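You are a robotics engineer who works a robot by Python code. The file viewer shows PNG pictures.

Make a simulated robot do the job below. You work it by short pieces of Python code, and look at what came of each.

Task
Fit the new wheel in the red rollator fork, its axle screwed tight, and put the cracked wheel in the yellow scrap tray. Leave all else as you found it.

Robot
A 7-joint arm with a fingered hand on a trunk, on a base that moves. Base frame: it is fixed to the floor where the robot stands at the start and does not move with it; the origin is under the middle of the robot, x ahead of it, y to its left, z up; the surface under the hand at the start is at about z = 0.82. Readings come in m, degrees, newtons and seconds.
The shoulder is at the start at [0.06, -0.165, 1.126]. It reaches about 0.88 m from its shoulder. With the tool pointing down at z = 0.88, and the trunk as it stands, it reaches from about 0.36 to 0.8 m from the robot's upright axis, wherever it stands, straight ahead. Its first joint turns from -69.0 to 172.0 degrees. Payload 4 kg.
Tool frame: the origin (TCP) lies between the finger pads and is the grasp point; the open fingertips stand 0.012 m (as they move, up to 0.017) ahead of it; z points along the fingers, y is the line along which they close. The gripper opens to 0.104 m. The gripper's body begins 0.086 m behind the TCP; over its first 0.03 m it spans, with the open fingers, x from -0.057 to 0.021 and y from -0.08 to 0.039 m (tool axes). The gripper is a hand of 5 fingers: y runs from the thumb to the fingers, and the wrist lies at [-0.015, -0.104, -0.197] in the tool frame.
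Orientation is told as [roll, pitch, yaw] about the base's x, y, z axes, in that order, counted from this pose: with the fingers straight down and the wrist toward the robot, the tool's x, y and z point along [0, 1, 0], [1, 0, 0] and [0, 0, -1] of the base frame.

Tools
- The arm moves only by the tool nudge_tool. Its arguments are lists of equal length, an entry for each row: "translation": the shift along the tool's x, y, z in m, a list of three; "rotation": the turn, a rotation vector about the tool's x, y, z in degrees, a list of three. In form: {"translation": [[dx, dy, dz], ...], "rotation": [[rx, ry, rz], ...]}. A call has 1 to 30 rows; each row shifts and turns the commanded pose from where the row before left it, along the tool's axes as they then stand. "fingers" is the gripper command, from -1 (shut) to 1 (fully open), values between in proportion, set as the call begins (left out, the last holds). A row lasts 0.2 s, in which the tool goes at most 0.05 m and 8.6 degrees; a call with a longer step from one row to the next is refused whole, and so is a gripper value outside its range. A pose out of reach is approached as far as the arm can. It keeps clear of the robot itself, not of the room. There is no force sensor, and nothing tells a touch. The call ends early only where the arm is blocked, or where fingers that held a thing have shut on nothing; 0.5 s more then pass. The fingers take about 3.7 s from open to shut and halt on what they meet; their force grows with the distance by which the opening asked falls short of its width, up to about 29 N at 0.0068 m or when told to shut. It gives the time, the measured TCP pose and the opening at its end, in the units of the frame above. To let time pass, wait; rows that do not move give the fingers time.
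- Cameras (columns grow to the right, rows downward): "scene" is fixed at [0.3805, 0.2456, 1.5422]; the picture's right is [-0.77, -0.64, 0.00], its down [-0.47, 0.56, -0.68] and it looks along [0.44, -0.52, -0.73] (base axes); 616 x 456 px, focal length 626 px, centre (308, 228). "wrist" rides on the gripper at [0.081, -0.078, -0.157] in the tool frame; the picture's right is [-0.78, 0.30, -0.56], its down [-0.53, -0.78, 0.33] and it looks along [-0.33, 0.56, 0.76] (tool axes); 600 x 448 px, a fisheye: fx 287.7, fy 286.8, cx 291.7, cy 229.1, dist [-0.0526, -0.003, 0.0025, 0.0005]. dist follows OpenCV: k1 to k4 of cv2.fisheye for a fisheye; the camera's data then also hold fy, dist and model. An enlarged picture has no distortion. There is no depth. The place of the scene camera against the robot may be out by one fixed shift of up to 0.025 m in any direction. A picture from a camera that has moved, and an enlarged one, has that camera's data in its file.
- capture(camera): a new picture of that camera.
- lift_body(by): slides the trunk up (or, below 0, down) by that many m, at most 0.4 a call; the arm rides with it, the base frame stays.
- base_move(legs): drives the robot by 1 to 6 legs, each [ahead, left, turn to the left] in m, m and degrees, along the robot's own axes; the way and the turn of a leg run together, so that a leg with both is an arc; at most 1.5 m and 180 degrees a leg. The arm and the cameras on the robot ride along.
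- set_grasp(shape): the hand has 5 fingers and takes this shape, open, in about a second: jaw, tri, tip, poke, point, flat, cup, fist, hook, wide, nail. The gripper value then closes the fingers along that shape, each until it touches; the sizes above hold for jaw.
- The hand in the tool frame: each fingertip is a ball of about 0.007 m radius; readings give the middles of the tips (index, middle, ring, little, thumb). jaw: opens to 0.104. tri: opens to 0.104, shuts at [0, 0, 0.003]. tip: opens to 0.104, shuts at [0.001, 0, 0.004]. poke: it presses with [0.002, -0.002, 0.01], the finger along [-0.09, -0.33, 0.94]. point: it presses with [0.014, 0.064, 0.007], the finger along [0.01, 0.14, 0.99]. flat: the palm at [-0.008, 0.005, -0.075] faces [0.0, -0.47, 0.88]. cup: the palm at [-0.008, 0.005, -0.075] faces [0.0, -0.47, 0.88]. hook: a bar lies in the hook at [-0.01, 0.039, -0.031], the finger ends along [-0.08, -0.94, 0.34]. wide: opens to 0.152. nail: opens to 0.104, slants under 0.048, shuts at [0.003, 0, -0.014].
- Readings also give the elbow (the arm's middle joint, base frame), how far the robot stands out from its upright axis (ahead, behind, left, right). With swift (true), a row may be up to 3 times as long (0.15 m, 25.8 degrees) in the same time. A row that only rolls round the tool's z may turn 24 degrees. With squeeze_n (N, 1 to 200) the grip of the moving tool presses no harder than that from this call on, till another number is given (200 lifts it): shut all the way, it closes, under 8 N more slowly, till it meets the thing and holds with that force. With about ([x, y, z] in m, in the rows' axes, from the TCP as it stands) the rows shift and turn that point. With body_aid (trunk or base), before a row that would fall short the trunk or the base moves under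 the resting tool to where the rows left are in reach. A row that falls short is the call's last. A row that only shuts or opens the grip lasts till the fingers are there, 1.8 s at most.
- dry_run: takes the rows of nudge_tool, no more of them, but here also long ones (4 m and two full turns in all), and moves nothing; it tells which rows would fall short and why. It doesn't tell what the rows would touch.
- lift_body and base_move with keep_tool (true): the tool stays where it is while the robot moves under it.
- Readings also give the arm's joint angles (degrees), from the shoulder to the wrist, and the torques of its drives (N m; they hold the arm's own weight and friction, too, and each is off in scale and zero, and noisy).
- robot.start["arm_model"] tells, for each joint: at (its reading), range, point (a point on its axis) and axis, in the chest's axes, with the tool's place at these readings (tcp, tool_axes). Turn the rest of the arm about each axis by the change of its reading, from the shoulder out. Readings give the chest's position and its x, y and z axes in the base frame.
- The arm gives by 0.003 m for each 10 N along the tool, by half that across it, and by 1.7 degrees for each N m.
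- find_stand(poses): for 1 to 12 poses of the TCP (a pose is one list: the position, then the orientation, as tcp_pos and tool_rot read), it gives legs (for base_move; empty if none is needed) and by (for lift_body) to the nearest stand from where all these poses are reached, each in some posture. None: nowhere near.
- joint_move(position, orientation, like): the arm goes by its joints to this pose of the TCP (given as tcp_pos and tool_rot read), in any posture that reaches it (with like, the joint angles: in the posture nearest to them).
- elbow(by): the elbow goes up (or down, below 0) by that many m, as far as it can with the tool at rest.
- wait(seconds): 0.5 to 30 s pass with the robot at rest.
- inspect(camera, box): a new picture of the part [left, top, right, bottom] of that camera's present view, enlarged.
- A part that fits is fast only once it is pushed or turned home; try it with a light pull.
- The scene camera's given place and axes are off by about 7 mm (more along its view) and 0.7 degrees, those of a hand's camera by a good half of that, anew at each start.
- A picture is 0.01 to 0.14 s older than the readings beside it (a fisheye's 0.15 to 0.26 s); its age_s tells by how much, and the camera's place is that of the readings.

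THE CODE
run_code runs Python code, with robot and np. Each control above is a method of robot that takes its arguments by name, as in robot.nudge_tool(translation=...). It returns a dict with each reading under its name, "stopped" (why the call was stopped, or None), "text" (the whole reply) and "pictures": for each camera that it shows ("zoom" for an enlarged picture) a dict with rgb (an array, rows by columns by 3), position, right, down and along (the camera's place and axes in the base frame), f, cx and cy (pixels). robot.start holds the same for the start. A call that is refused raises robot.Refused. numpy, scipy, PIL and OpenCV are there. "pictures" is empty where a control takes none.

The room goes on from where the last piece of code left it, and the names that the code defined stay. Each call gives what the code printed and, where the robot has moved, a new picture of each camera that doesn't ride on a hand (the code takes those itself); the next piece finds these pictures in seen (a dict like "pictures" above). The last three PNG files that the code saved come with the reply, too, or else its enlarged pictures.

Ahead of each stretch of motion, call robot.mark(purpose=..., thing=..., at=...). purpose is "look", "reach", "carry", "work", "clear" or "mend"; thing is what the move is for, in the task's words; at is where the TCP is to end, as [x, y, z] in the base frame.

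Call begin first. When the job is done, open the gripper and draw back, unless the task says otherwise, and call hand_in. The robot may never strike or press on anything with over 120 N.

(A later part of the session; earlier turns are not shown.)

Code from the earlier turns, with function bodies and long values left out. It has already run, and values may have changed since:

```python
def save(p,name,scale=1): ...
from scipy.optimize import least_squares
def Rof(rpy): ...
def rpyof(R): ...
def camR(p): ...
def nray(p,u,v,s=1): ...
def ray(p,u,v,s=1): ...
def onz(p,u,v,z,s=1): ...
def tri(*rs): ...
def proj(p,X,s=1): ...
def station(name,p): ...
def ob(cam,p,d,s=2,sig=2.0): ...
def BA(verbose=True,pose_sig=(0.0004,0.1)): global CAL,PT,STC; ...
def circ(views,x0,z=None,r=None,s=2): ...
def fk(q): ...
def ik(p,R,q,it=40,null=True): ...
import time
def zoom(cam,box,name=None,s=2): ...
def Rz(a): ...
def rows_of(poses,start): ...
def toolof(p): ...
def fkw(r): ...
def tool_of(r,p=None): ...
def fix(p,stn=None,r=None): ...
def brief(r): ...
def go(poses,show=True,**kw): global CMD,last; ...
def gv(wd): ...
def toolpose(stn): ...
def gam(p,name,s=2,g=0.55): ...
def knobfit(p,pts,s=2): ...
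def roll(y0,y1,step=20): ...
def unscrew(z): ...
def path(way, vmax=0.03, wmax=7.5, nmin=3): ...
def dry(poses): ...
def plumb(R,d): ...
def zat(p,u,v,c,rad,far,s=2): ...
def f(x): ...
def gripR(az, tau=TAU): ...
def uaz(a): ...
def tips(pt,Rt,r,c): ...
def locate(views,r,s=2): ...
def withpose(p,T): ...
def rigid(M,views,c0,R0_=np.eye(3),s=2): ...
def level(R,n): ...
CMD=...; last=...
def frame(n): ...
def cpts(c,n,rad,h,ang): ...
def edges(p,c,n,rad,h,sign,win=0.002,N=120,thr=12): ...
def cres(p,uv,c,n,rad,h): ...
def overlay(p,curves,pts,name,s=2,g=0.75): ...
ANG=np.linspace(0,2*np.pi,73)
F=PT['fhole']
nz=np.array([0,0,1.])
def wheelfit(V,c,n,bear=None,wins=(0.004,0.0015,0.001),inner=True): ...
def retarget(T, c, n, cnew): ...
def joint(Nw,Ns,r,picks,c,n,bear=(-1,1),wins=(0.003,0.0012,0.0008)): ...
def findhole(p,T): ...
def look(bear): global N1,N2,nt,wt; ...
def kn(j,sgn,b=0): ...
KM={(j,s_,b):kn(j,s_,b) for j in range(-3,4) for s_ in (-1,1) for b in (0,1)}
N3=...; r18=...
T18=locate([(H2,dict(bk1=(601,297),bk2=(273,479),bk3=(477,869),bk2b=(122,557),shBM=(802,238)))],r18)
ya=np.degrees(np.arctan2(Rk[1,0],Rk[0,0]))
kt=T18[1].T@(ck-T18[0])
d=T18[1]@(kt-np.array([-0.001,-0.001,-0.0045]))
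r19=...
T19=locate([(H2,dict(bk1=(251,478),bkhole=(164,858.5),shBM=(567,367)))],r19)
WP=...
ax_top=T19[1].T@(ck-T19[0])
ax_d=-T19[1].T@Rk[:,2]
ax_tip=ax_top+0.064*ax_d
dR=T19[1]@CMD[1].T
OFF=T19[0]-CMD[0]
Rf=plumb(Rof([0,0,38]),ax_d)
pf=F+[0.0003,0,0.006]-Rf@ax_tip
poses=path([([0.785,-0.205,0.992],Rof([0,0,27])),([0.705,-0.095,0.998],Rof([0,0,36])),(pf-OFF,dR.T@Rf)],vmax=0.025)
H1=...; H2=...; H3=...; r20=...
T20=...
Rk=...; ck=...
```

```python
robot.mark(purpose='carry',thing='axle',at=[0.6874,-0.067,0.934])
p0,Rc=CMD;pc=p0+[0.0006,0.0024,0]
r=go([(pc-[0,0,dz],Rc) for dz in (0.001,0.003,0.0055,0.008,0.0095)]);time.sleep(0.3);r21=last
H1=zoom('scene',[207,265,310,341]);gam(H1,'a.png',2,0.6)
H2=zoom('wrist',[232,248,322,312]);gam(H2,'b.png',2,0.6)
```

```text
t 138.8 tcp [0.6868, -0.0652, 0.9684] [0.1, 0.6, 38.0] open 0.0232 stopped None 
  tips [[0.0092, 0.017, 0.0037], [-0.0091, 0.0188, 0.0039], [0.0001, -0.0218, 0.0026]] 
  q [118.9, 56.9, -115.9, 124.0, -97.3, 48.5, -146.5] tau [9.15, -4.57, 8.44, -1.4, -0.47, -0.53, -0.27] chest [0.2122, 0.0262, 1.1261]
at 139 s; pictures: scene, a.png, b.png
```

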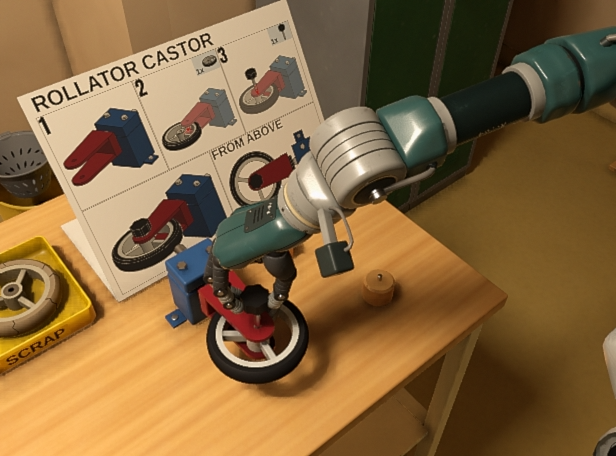

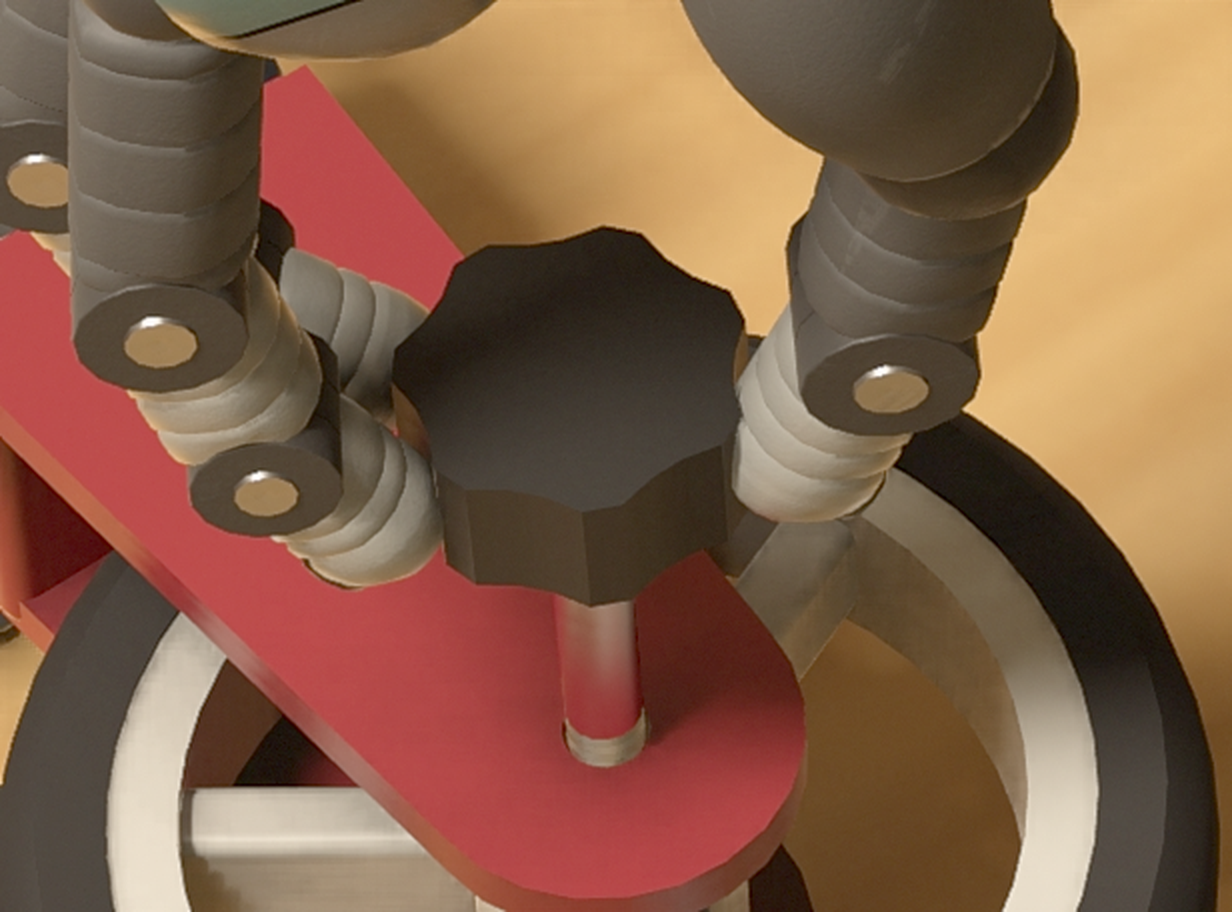

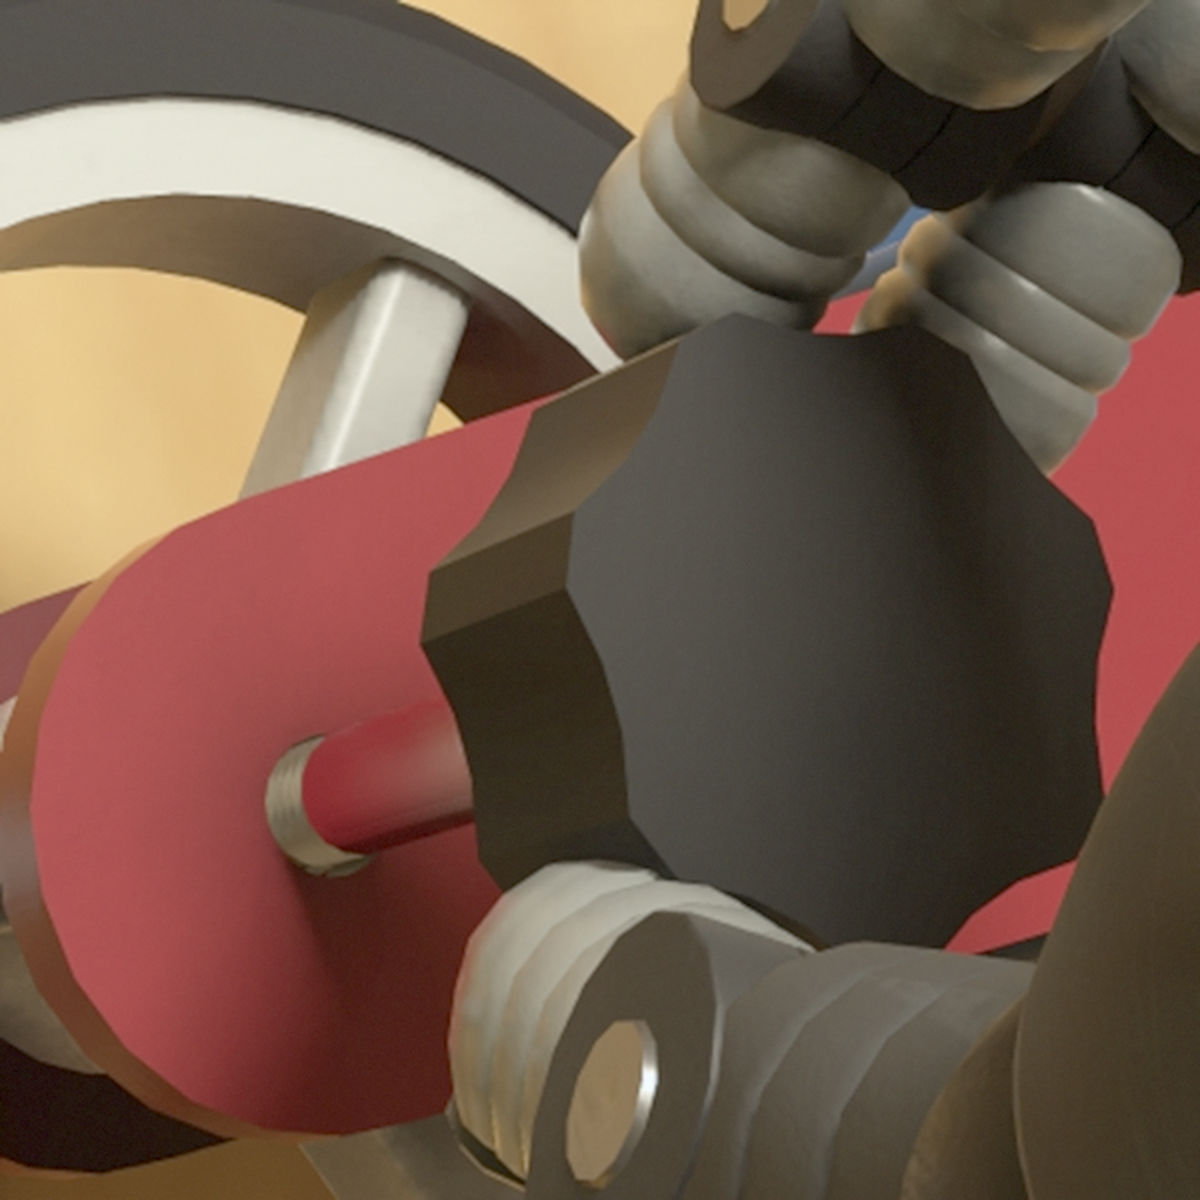

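```python
p0,Rc=CMD;pc=p0+[0.0005,-0.0003,0]
r=go([(pc-[0,0,dz],Rc) for dz in (0.0015,0.0035,0.0055,0.0075,0.0095,0.011)]);time.sleep(0.3);r22=last
H1=zoom('scene',[207,265,310,341]);gam(H1,'a.png',2,0.6)
H2=zoom('wrist',[232,248,322,312]);gam(H2,'b.png',2,0.6)
def wheeloff():
    global N3
    N3=zoom('scene',[195,275,325,390]);n3=fix(N3);e=edges(n3,np.r_[F[:2],0.9025],nz,0.0497,0,-1,0.003)
    so=least_squares(lambda x:cres(n3,e,np.r_[x,0.9025],nz,0.0497,0),F[:2],x_scale=1e-3,loss='cauchy',f_scale=2e-4);print('wheel off',so.x-F[:2])
wheeloff()
```

```text
t 140.5 tcp [0.6872, -0.0655, 0.9573] [0.1, 0.6, 38.0] open 0.0232 stopped None 
  tips [[0.0092, 0.017, 0.0037], [-0.0091, 0.0188, 0.0039], [0.0001, -0.0218, 0.0026]] 
  q [117.4, 56.8, -116.4, 124.1, -99.4, 47.6, -145.6] tau [9.56, -4.09, 8.9, -1.04, -0.41, -0.43, -0.26] chest [0.2122, 0.0262, 1.1261]
wheel off [0.0011 0.0002]
at 140 s; pictures: scene, a.png, b.png
```

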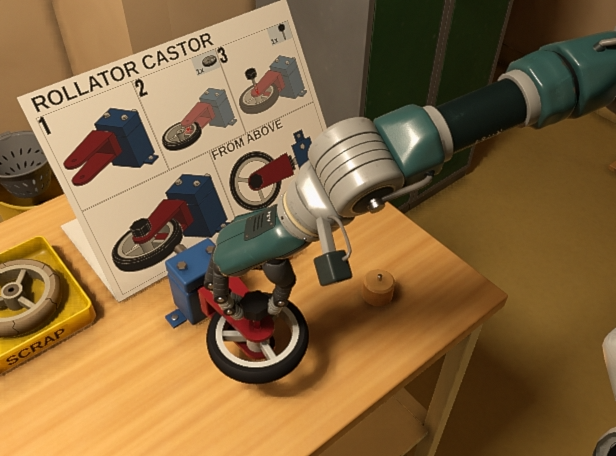

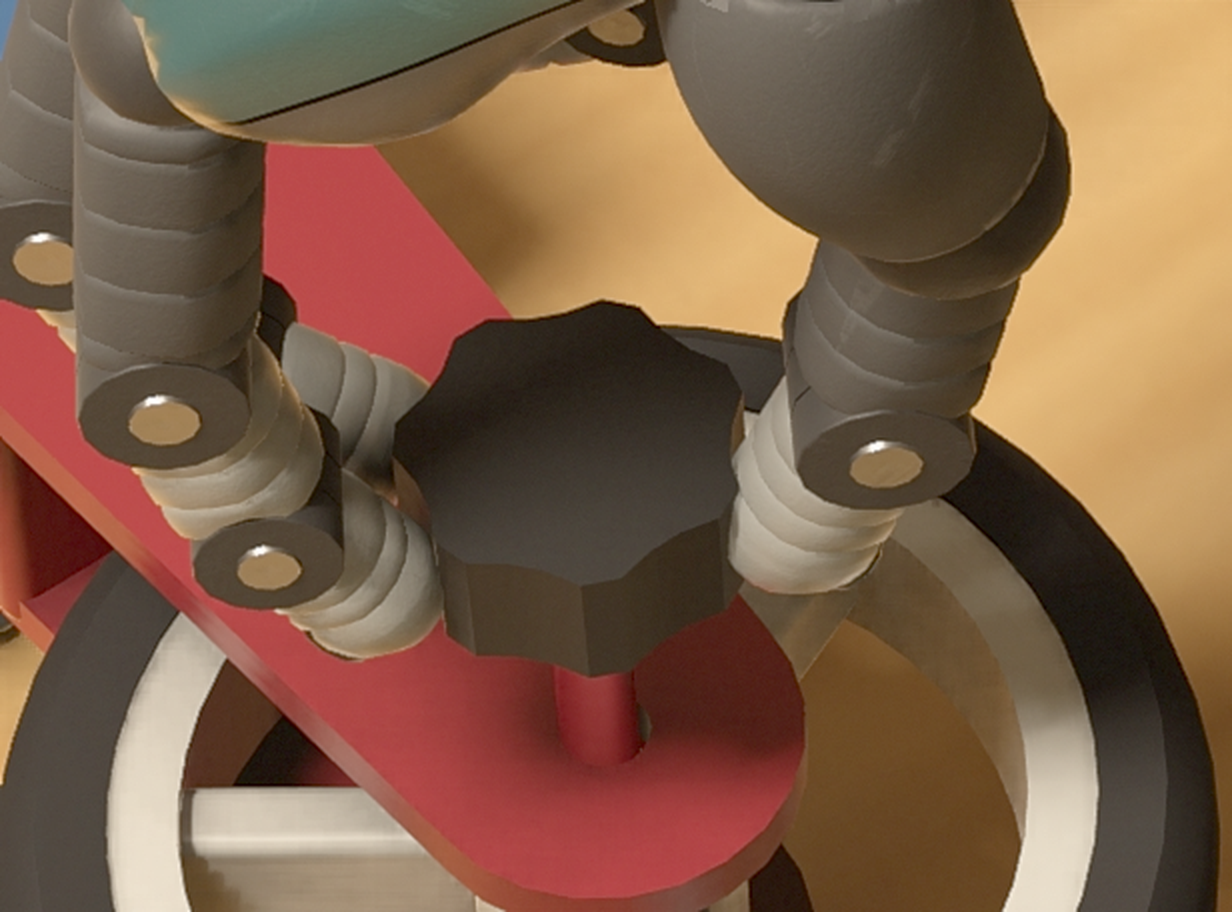

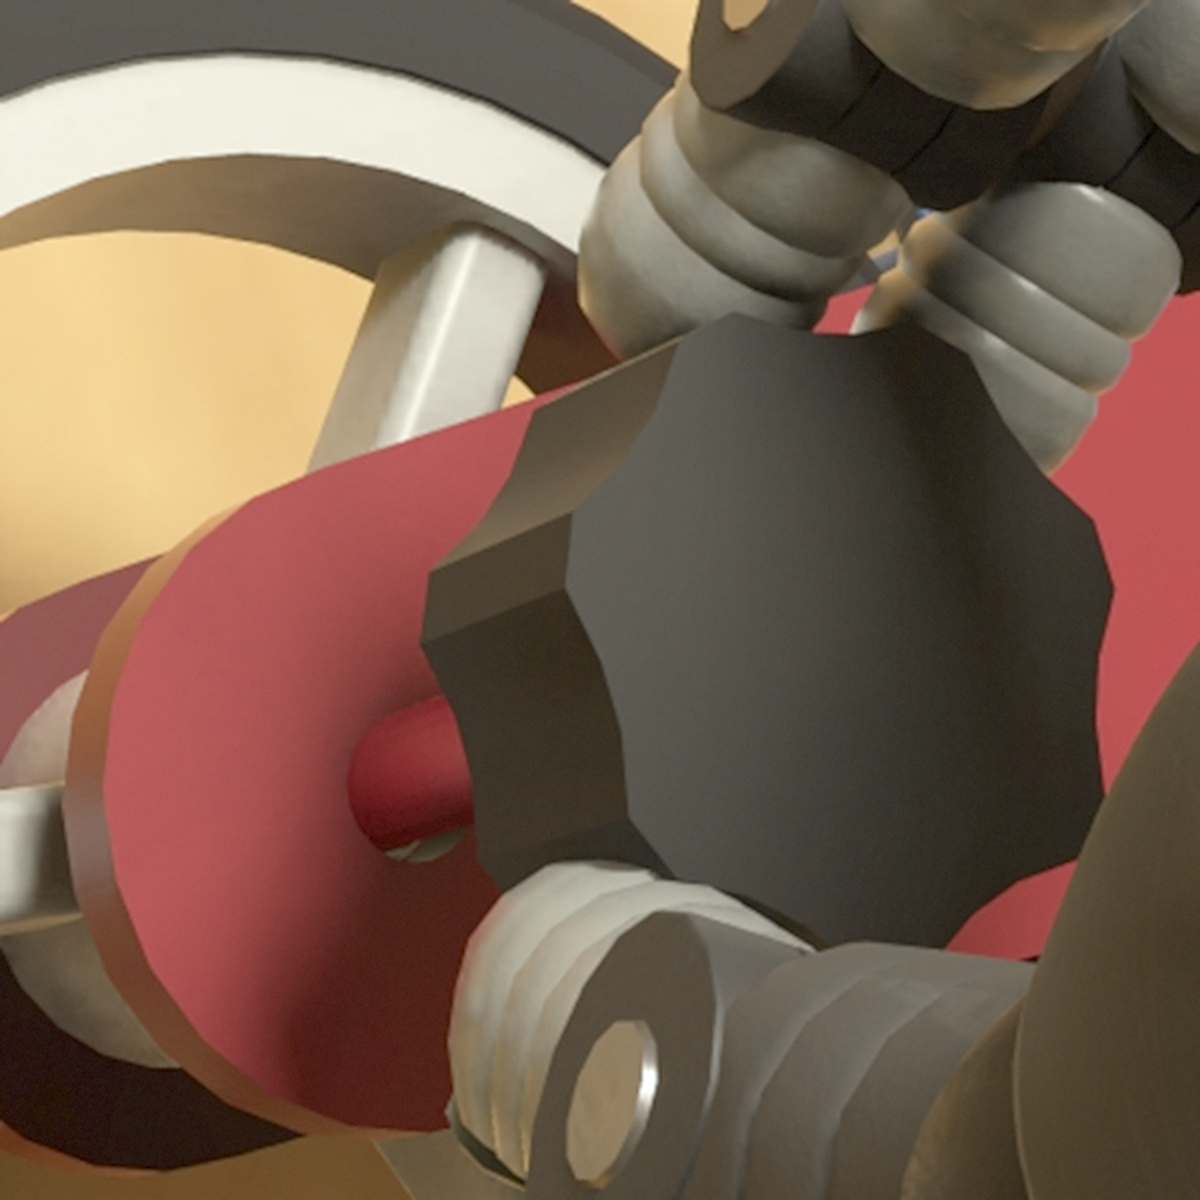

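```python
p0,Rc=CMD;pc=p0+[-0.0005,-0.0006,0]
r=go([(pc-[0,0,dz],Rc) for dz in (0.003,0.008,0.013,0.017,0.020,0.022,0.024,0.0255,0.026)]);time.sleep(0.3);r23=last
K7=zoom('scene',[205,285,311,363]);gam(K7,'a.png',2,0.6)
H2=zoom('wrist',[232,248,322,312]);gam(H2,'b.png',2,0.6)
wheeloff();print(CMD[0])
```

```text
t 142.6 tcp [0.6876, -0.0653, 0.9326] [0.0, 0.3, 38.1] open 0.023 stopped None 
  tips [[0.0092, 0.017, 0.0037], [-0.0091, 0.0188, 0.0039], [0.0001, -0.0232, 0.0031]] 
  q [115.0, 56.6, -118.5, 124.5, -104.5, 44.9, -143.1] tau [7.5, -4.05, 6.18, -1.16, -0.46, -0.53, -0.34] chest [0.2116, 0.026, 1.1274]
wheel off [0.0009 0.0002]
[ 0.6863 -0.0657  0.9314]
at 143 s; pictures: scene, a.png, b.png
```

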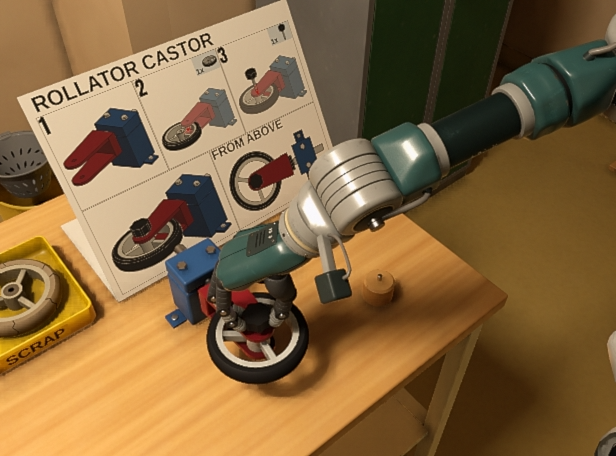

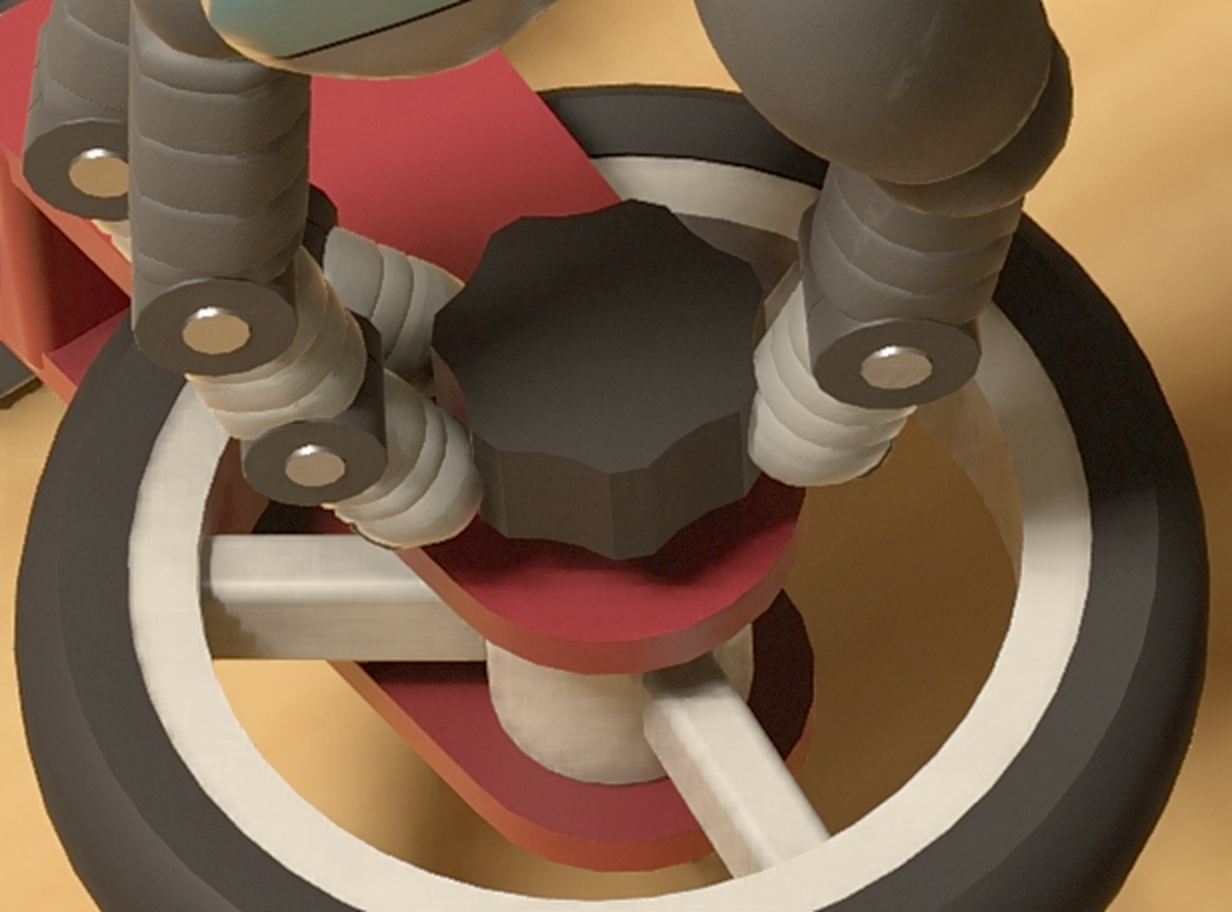

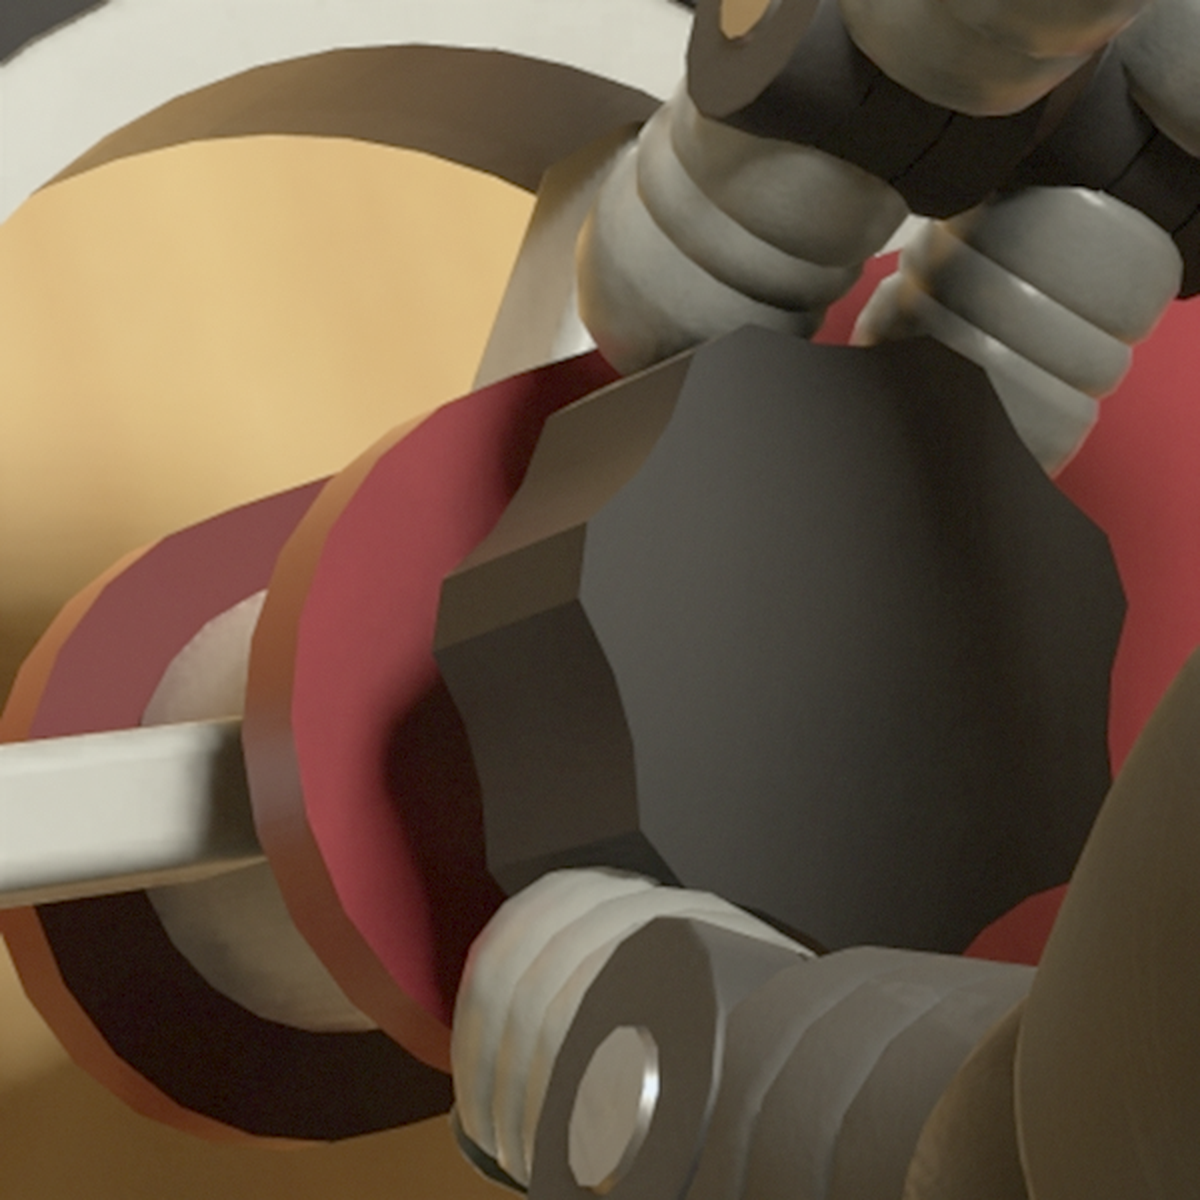

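```python
robot.mark(purpose='work',thing='axle knob (screw in)',at=[0.6874,-0.069,0.931])
kt=np.array([-0.0024,-0.0018,-0.0055]);kc=CMD[0]+CMD[1]@kt;Rs=CMD[1];print(kc)
def kp(a):
    R=Rz(-a)@Rs;c=kc+[-0.0012*np.sin(np.radians(a/2))**2,0,-0.0012*a/308.6];return c-R@kt,R
r=go([kp(308.6*k/37) for k in range(1,20)])
if not r['stopped']: r=go([kp(308.6*k/37) for k in range(20,38)])
time.sleep(0.3)
K8=zoom('scene',[205,285,311,363]);gam(K8,'a.png',2,0.6)
H2=zoom('wrist',[205,205,335,335]);gam(H2,'b.png',1.5,0.6)
wheeloff();print(CMD[0])
```

```text
[ 0.6864 -0.0687  0.9369]
t 146.8 tcp [0.6888, -0.0712, 0.9338] [0.4, 0.2, -120.4] open 0.0231 stopped None 
  tips [[0.0092, 0.017, 0.0037], [-0.0091, 0.0188, 0.0039], [0.0012, -0.0223, 0.0037]] 
  q [112.5, 19.9, -119.8, 93.4, -66.5, 105.3, 4.5] tau [10.83, -0.62, 4.04, -0.75, 0.82, 1.13, -0.38] chest [0.2127, 0.0266, 1.1284]
t 150.7 tcp [0.6845, -0.0669, 0.9319] [0.4, 0.4, 89.6] open 0.0231 stopped None 
  tips [[0.0101, 0.0164, 0.0038], [-0.0091, 0.0188, 0.0039], [-0.0016, -0.0227, 0.0029]] 
  q [118.9, 49.4, -127.3, 106.2, -43.4, 47.4, 122.0] tau [10.26, -4.43, 7.89, -0.59, 0.61, -0.44, -0.3] chest [0.2108, 0.0244, 1.1263]
wheel off [0.0008 0.0001]
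[ 0.6838 -0.0669  0.9302]
at 151 s; pictures: scene, a.png, b.png
```

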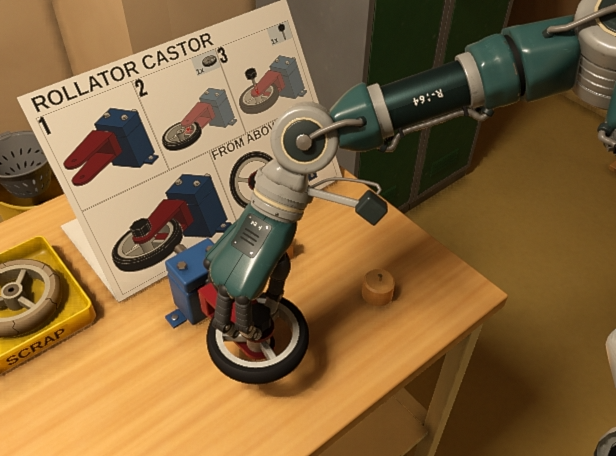

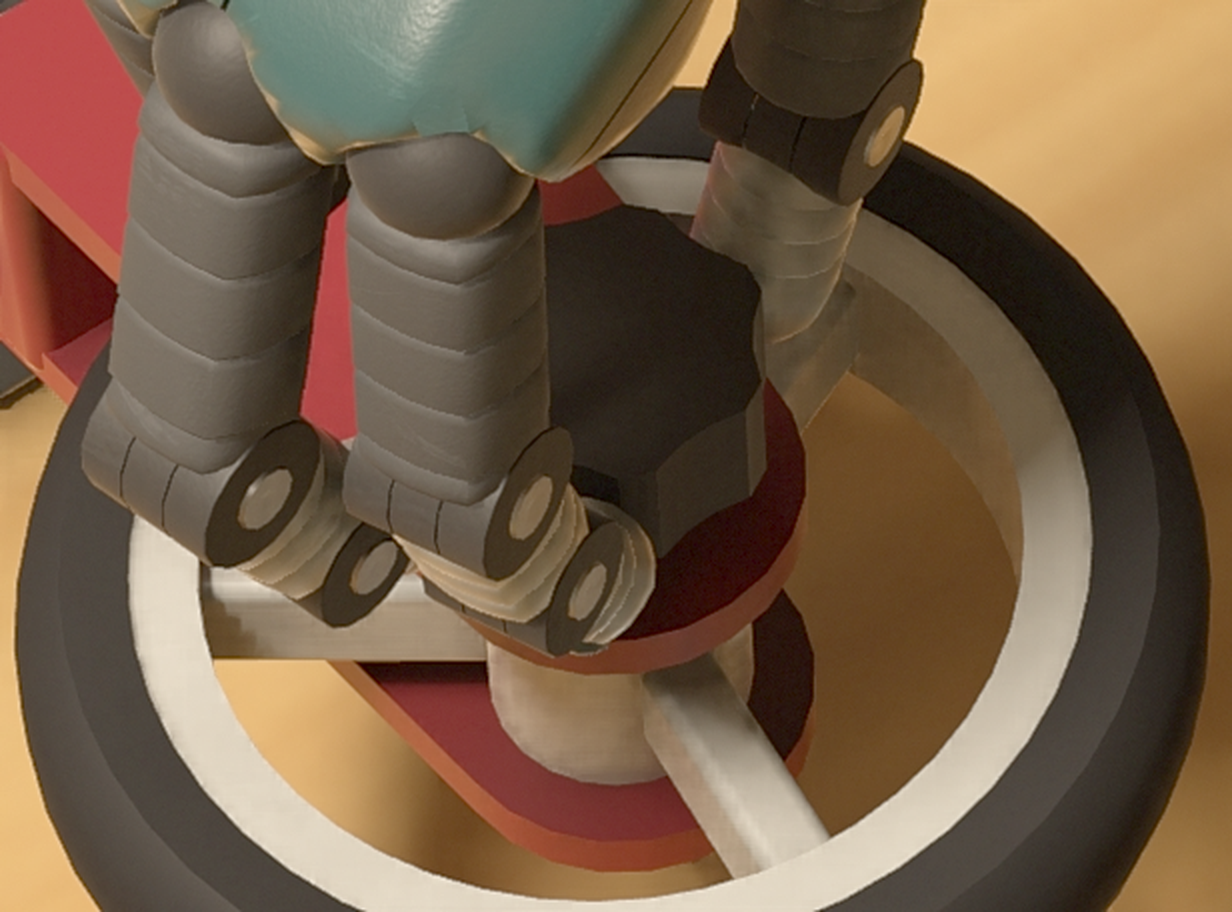

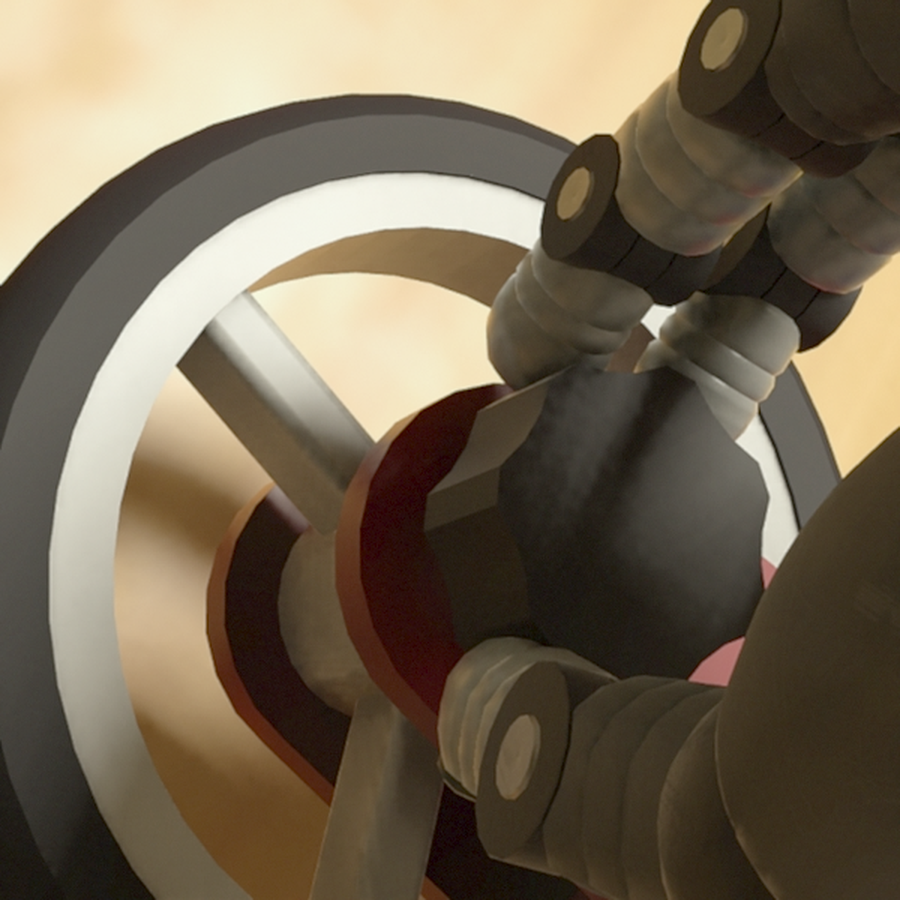

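```python
def rewind(z,y0=-270.6,y1=39.0):
    go([CMD],show=False,fingers=gv(0.053))
    pk=np.array([0.6860,-0.0686,z])
    return go([(pk,Rof([0,0,y0+4]))]+[(pk,q) for _,q in roll(y0+4,y1)],show=False)
def screw(z,name):
    robot.mark(purpose='work',thing='axle knob (regrip and screw in)',at=[0.6874,-0.069,z+0.001])
    r=rewind(z)
    if r['stopped']: return False
    r=go([CMD],fingers=-1,squeeze_n=16)
    K=zoom('scene',[205,285,311,363]);gam(K,name,2,0.6)
    if r['stopped'] or not 0.02<r['opening']<0.034: return False
    pk=CMD[0]-[0,0,0.0007]
    r=go([(pk,Rof([0,0,33]))]+[(pk,q) for _,q in roll(33,-270.6,18)]);time.sleep(0.3)
    return not r['stopped']
print(screw(0.9305,'a.png'))
K8=zoom('scene',[205,285,311,363]);gam(K8,'b.png',2,0.6);wheeloff()
```

```text
t 158.3 tcp [0.6871, -0.0675, 0.9328] [0.0, 0.0, 39.1] open 0.0259 stopped None 
  tips [[0.0076, 0.0187, 0.0042], [-0.0093, 0.0196, 0.0036], [0.0002, -0.0219, 0.0031]] 
  q [120.5, 55.7, -125.4, 124.7, -103.3, 40.5, -143.8] tau [9.24, -3.06, 7.56, -1.7, -0.51, -0.07, -0.39] chest [0.2127, 0.0264, 1.1263]
t 162.4 tcp [0.6869, -0.0685, 0.9301] [0.0, 0.0, 89.1] open 0.027 stopped None 
  tips [[0.0087, 0.0189, 0.0043], [-0.0082, 0.0199, 0.0045], [0.0006, -0.0231, 0.003]] 
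  q [118.2, 49.8, -127.1, 106.0, -43.6, 46.9, 121.7] tau [12.48, -3.82, 10.86, -2.26, 0.53, -1.11, -0.32] chest [0.2119, 0.0254, 1.1279]
True
wheel off [0.0008 0.0001]
at 162 s; pictures: scene, a.png, b.png
```

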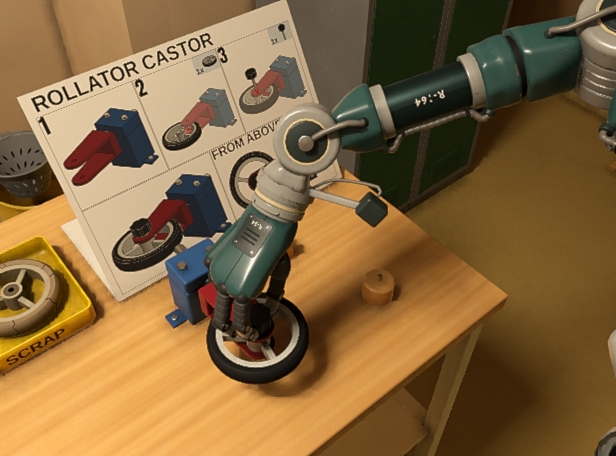

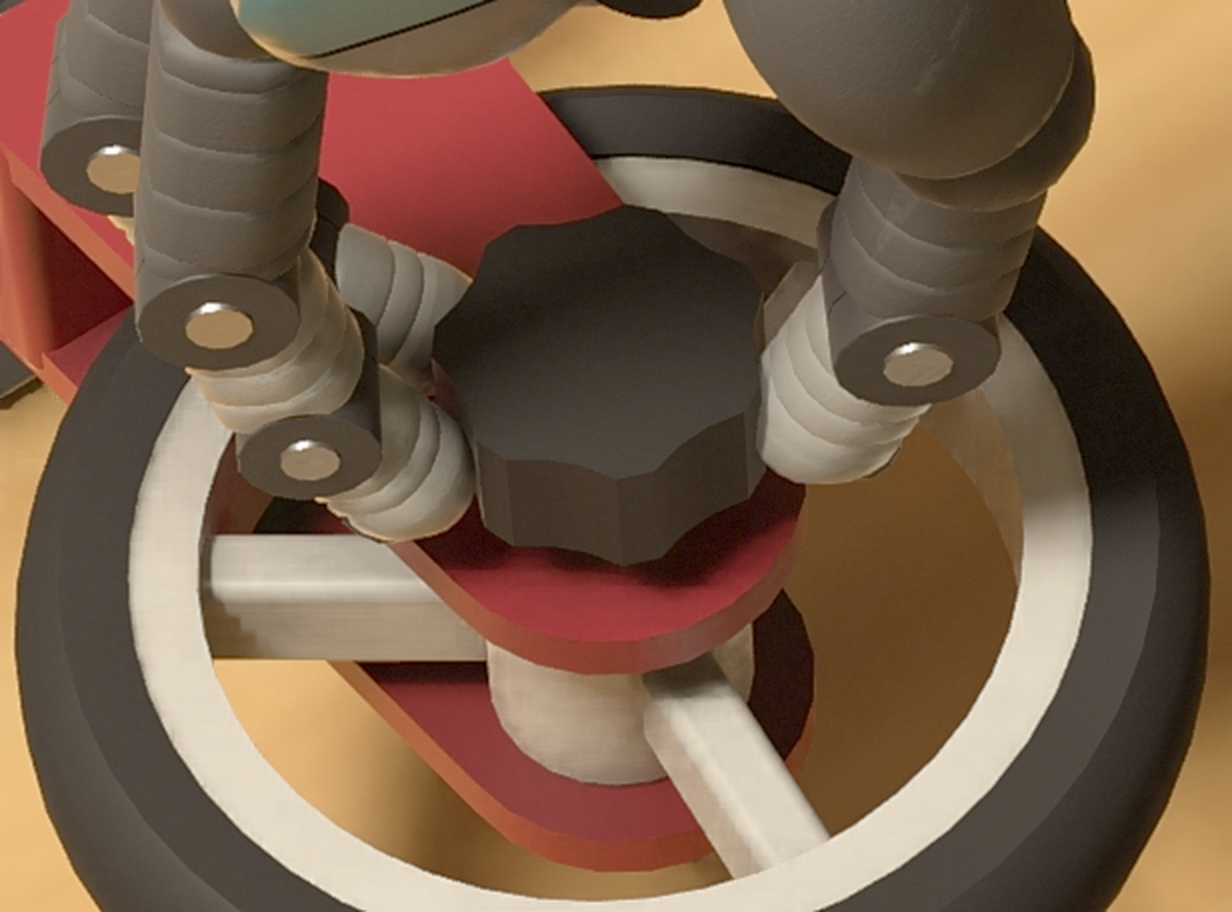

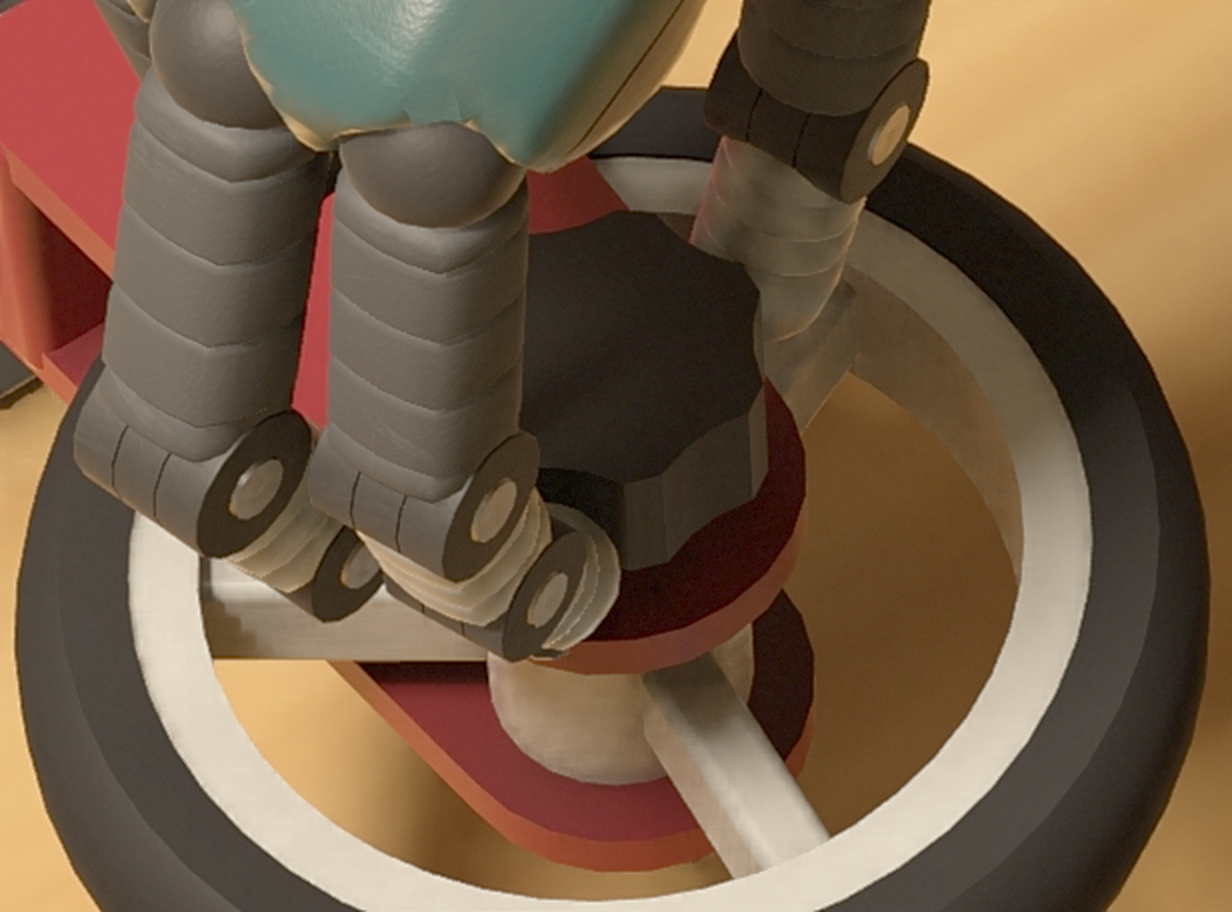

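```python
def screw(z,name,y0,y1,y2):
    robot.mark(purpose='work',thing='axle knob (regrip and screw in)',at=[0.6874,-0.069,z+0.001])
    r=rewind(z,y0,y1)
    if r['stopped']: return False
    r=go([CMD],fingers=-1,squeeze_n=16)
    K=zoom('scene',[205,285,311,363]);gam(K,name,2,0.6)
    if r['stopped'] or not 0.02<r['opening']<0.034: return False
    pk=CMD[0]-[0,0,0.0009]
    r=go([(pk,Rof([0,0,y1-6]))]+[(pk,q) for _,q in roll(y1-6,y2,18)]);time.sleep(0.3)
    return not r['stopped']
ok=screw(0.9288,'a.png',-270.6,43,-270.6)
if ok: ok=screw(0.9278,'a.png',-270.6,41,-270.6)
K8=zoom('scene',[205,285,311,363]);gam(K8,'b.png',2,0.6);wheeloff();print(ok)
```

```text
t 170.1 tcp [0.6851, -0.0679, 0.9296] [0.0, 0.2, 42.9] open 0.0269 stopped None 
  tips [[0.0094, 0.0183, 0.0045], [-0.0093, 0.0206, 0.0042], [-0.0003, -0.0211, 0.0037]] 
  q [120.4, 55.7, -125.9, 123.5, -99.1, 38.7, -151.0] tau [9.73, -3.62, 8.16, -0.82, -0.37, -0.34, -0.29] chest [0.2124, 0.0265, 1.129]
t 174.4 tcp [0.6861, -0.0677, 0.9285] [0.3, 0.1, 89.5] open 0.0247 stopped None 
  tips [[0.0088, 0.0168, 0.004], [-0.0085, 0.0187, 0.0039], [-0.0016, -0.0234, 0.003]] 
  q [118.5, 49.4, -127.6, 105.8, -43.1, 46.9, 121.2] tau [11.62, -4.38, 9.64, -1.94, 0.52, -1.13, -0.33] chest [0.2123, 0.025, 1.1267]
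t 182.0 tcp [0.687, -0.0669, 0.9298] [-0.1, -0.1, 40.9] open 0.0241 stopped None 
  tips [[0.0092, 0.0184, 0.0039], [-0.0086, 0.0202, 0.0036], [-0.0004, -0.0215, 0.0035]] 
  q [120.8, 55.3, -126.5, 124.1, -102.0, 39.0, -146.5] tau [9.54, -3.6, 7.9, -0.99, -0.29, -0.29, -0.32] chest [0.2131, 0.0267, 1.1263]
t 186.1 tcp [0.6865, -0.0676, 0.9277] [0.1, -0.3, 89.2] open 0.0229 stopped None 
  tips [[0.0092, 0.0184, 0.0039], [-0.0082, 0.0188, 0.0046], [-0.0008, -0.0217, 0.0035]] 
  q [117.9, 50.1, -126.9, 106.1, -43.9, 46.7, 121.7] tau [12.35, -4.13, 11.31, -3.14, 0.45, -0.95, -0.34] chest [0.2129, 0.0266, 1.126]
wheel off [0.0008 0.0001]
True
at 186 s; pictures: scene, a.png, b.png
```

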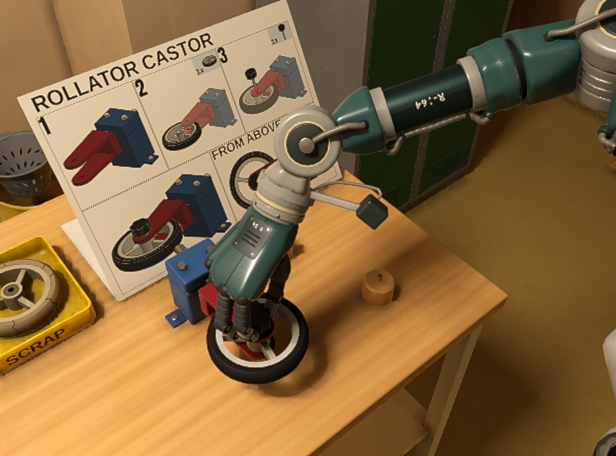

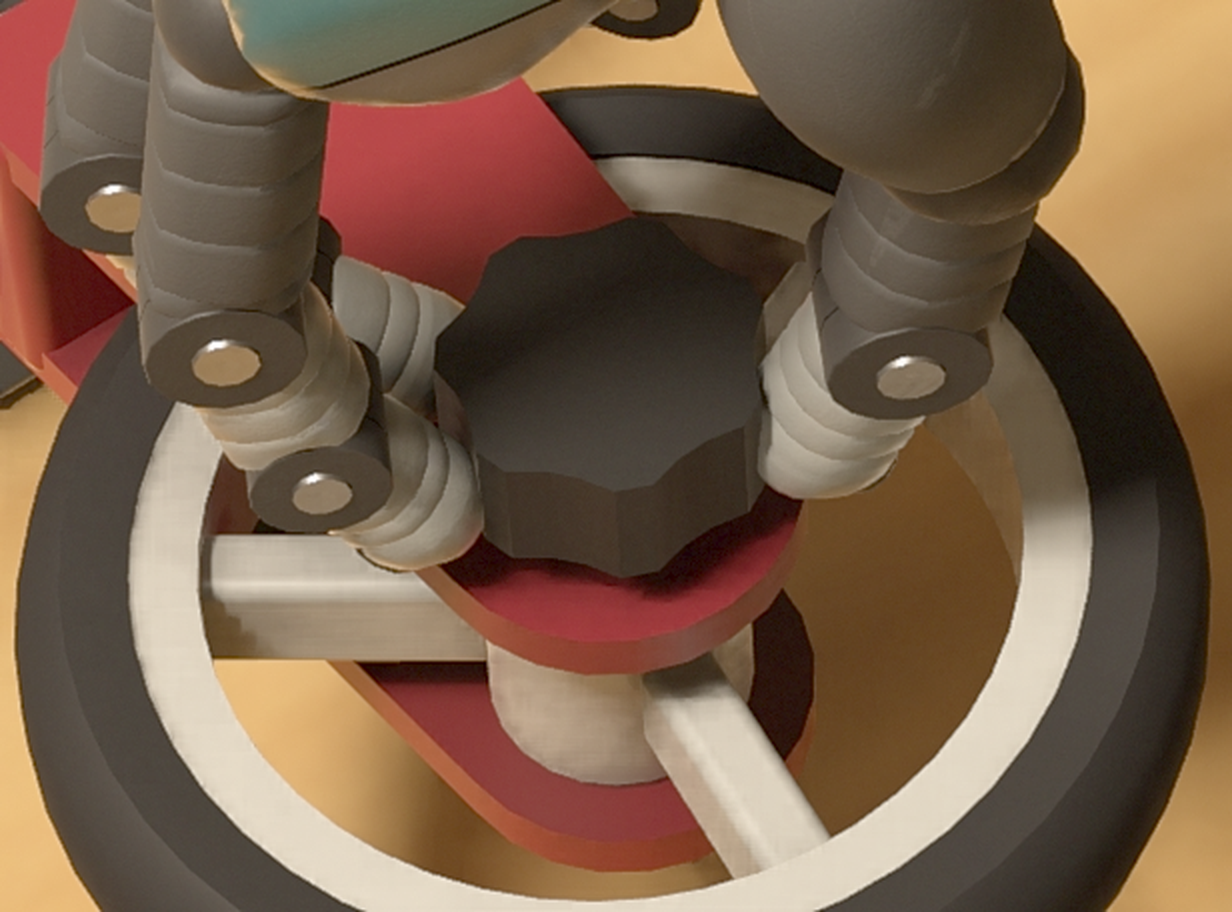

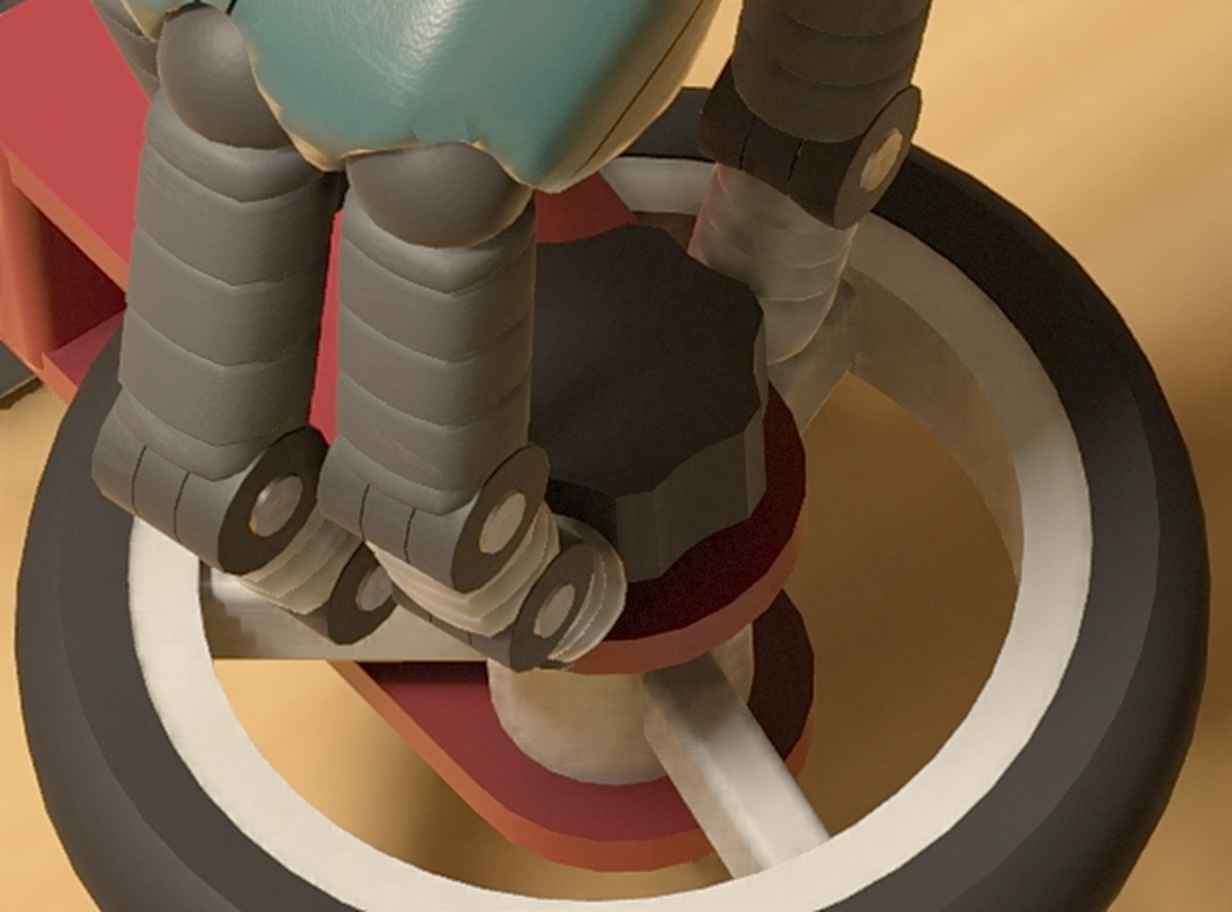

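```python
robot.mark(purpose='work',thing='axle knob (tighten)',at=[0.6874,-0.069,0.928])
r=rewind(0.9268,-270.6,42)
r=go([CMD],fingers=-1,squeeze_n=29)
K9=zoom('scene',[205,285,311,363]);time.sleep(0.2);Ga=zoom('wrist',[205,205,335,335]);gam(Ga,'a.png',1.5,0.55)
pk=CMD[0]-[0,0,0.0009];y=-180
r=go([(pk,Rof([0,0,36]))]+[(pk,q) for _,q in roll(36,y,15)])
while abs(r['joint torques'][6]+0.35)<0.3 and y>-278 and not r['stopped']:
    y2=max(y-34,-280);r=go(roll(y,y2,8.5));y=y2
time.sleep(0.3);print(y)
Gb=zoom('wrist',[205,205,335,335]);gam(Gb,'b.png',1.5,0.55)
K8=zoom('scene',[205,285,311,363]);gam(K8,'c.png',2,0.6);wheeloff()
```

```text
t 193.7 tcp [0.6864, -0.0684, 0.9285] [0.1, 0.1, 41.8] open 0.0222 stopped None 
  tips [[0.009, 0.0189, 0.0034], [-0.0102, 0.0194, 0.0038], [0.0009, -0.0195, 0.0028]] 
  q [120.6, 55.6, -126.4, 123.8, -100.7, 38.7, -148.7] tau [9.57, -3.93, 8.23, -1.8, -0.34, -0.4, -0.33] chest [0.2129, 0.0267, 1.1264]
t 197.4 tcp [0.6871, -0.0721, 0.9273] [0.4, -0.3, 179.9] open 0.0195 stopped None 
  tips [[0.0096, 0.0141, 0.0036], [-0.0064, 0.0204, 0.004], [-0.0072, -0.0215, 0.0017]] 
  q [108.3, 26.2, -119.4, 81.8, -43.1, 98.6, 46.6] tau [14.09, -3.67, 10.15, -0.06, 2.58, -0.19, -0.32] chest [0.2133, 0.0246, 1.1274]
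t 198.7 tcp [0.6854, -0.0675, 0.9261] [0.9, -0.3, 146.9] open 0.0187 stopped None 
  tips [[0.0089, 0.0164, 0.0031], [-0.0029, 0.0174, 0.0045], [-0.0086, -0.0208, 0.0021]] 
  q [110.2, 33.7, -121.8, 85.6, -34.7, 83.7, 69.9] tau [14.12, -1.95, 9.09, -2.33, 1.35, -0.69, -0.12] chest [0.213, 0.0267, 1.1265]
t 199.9 tcp [0.6945, -0.0636, 0.926] [0.0, -0.4, 111.8] open 0.0157 stopped None 
  tips [[0.0089, 0.0172, 0.0039], [-0.0092, 0.0094, 0.0016], [-0.0115, -0.0134, -0.0005]] 
  q [114.8, 43.7, -125.5, 96.6, -34.1, 60.9, 96.3] tau [11.82, 0.45, 3.42, 3.47, 0.78, 4.48, 0.14] chest [0.2177, 0.0285, 1.1266]
-248
wheel off [0.0008 0.0001]
at 200 s; pictures: scene, a.png, b.png, c.png
```

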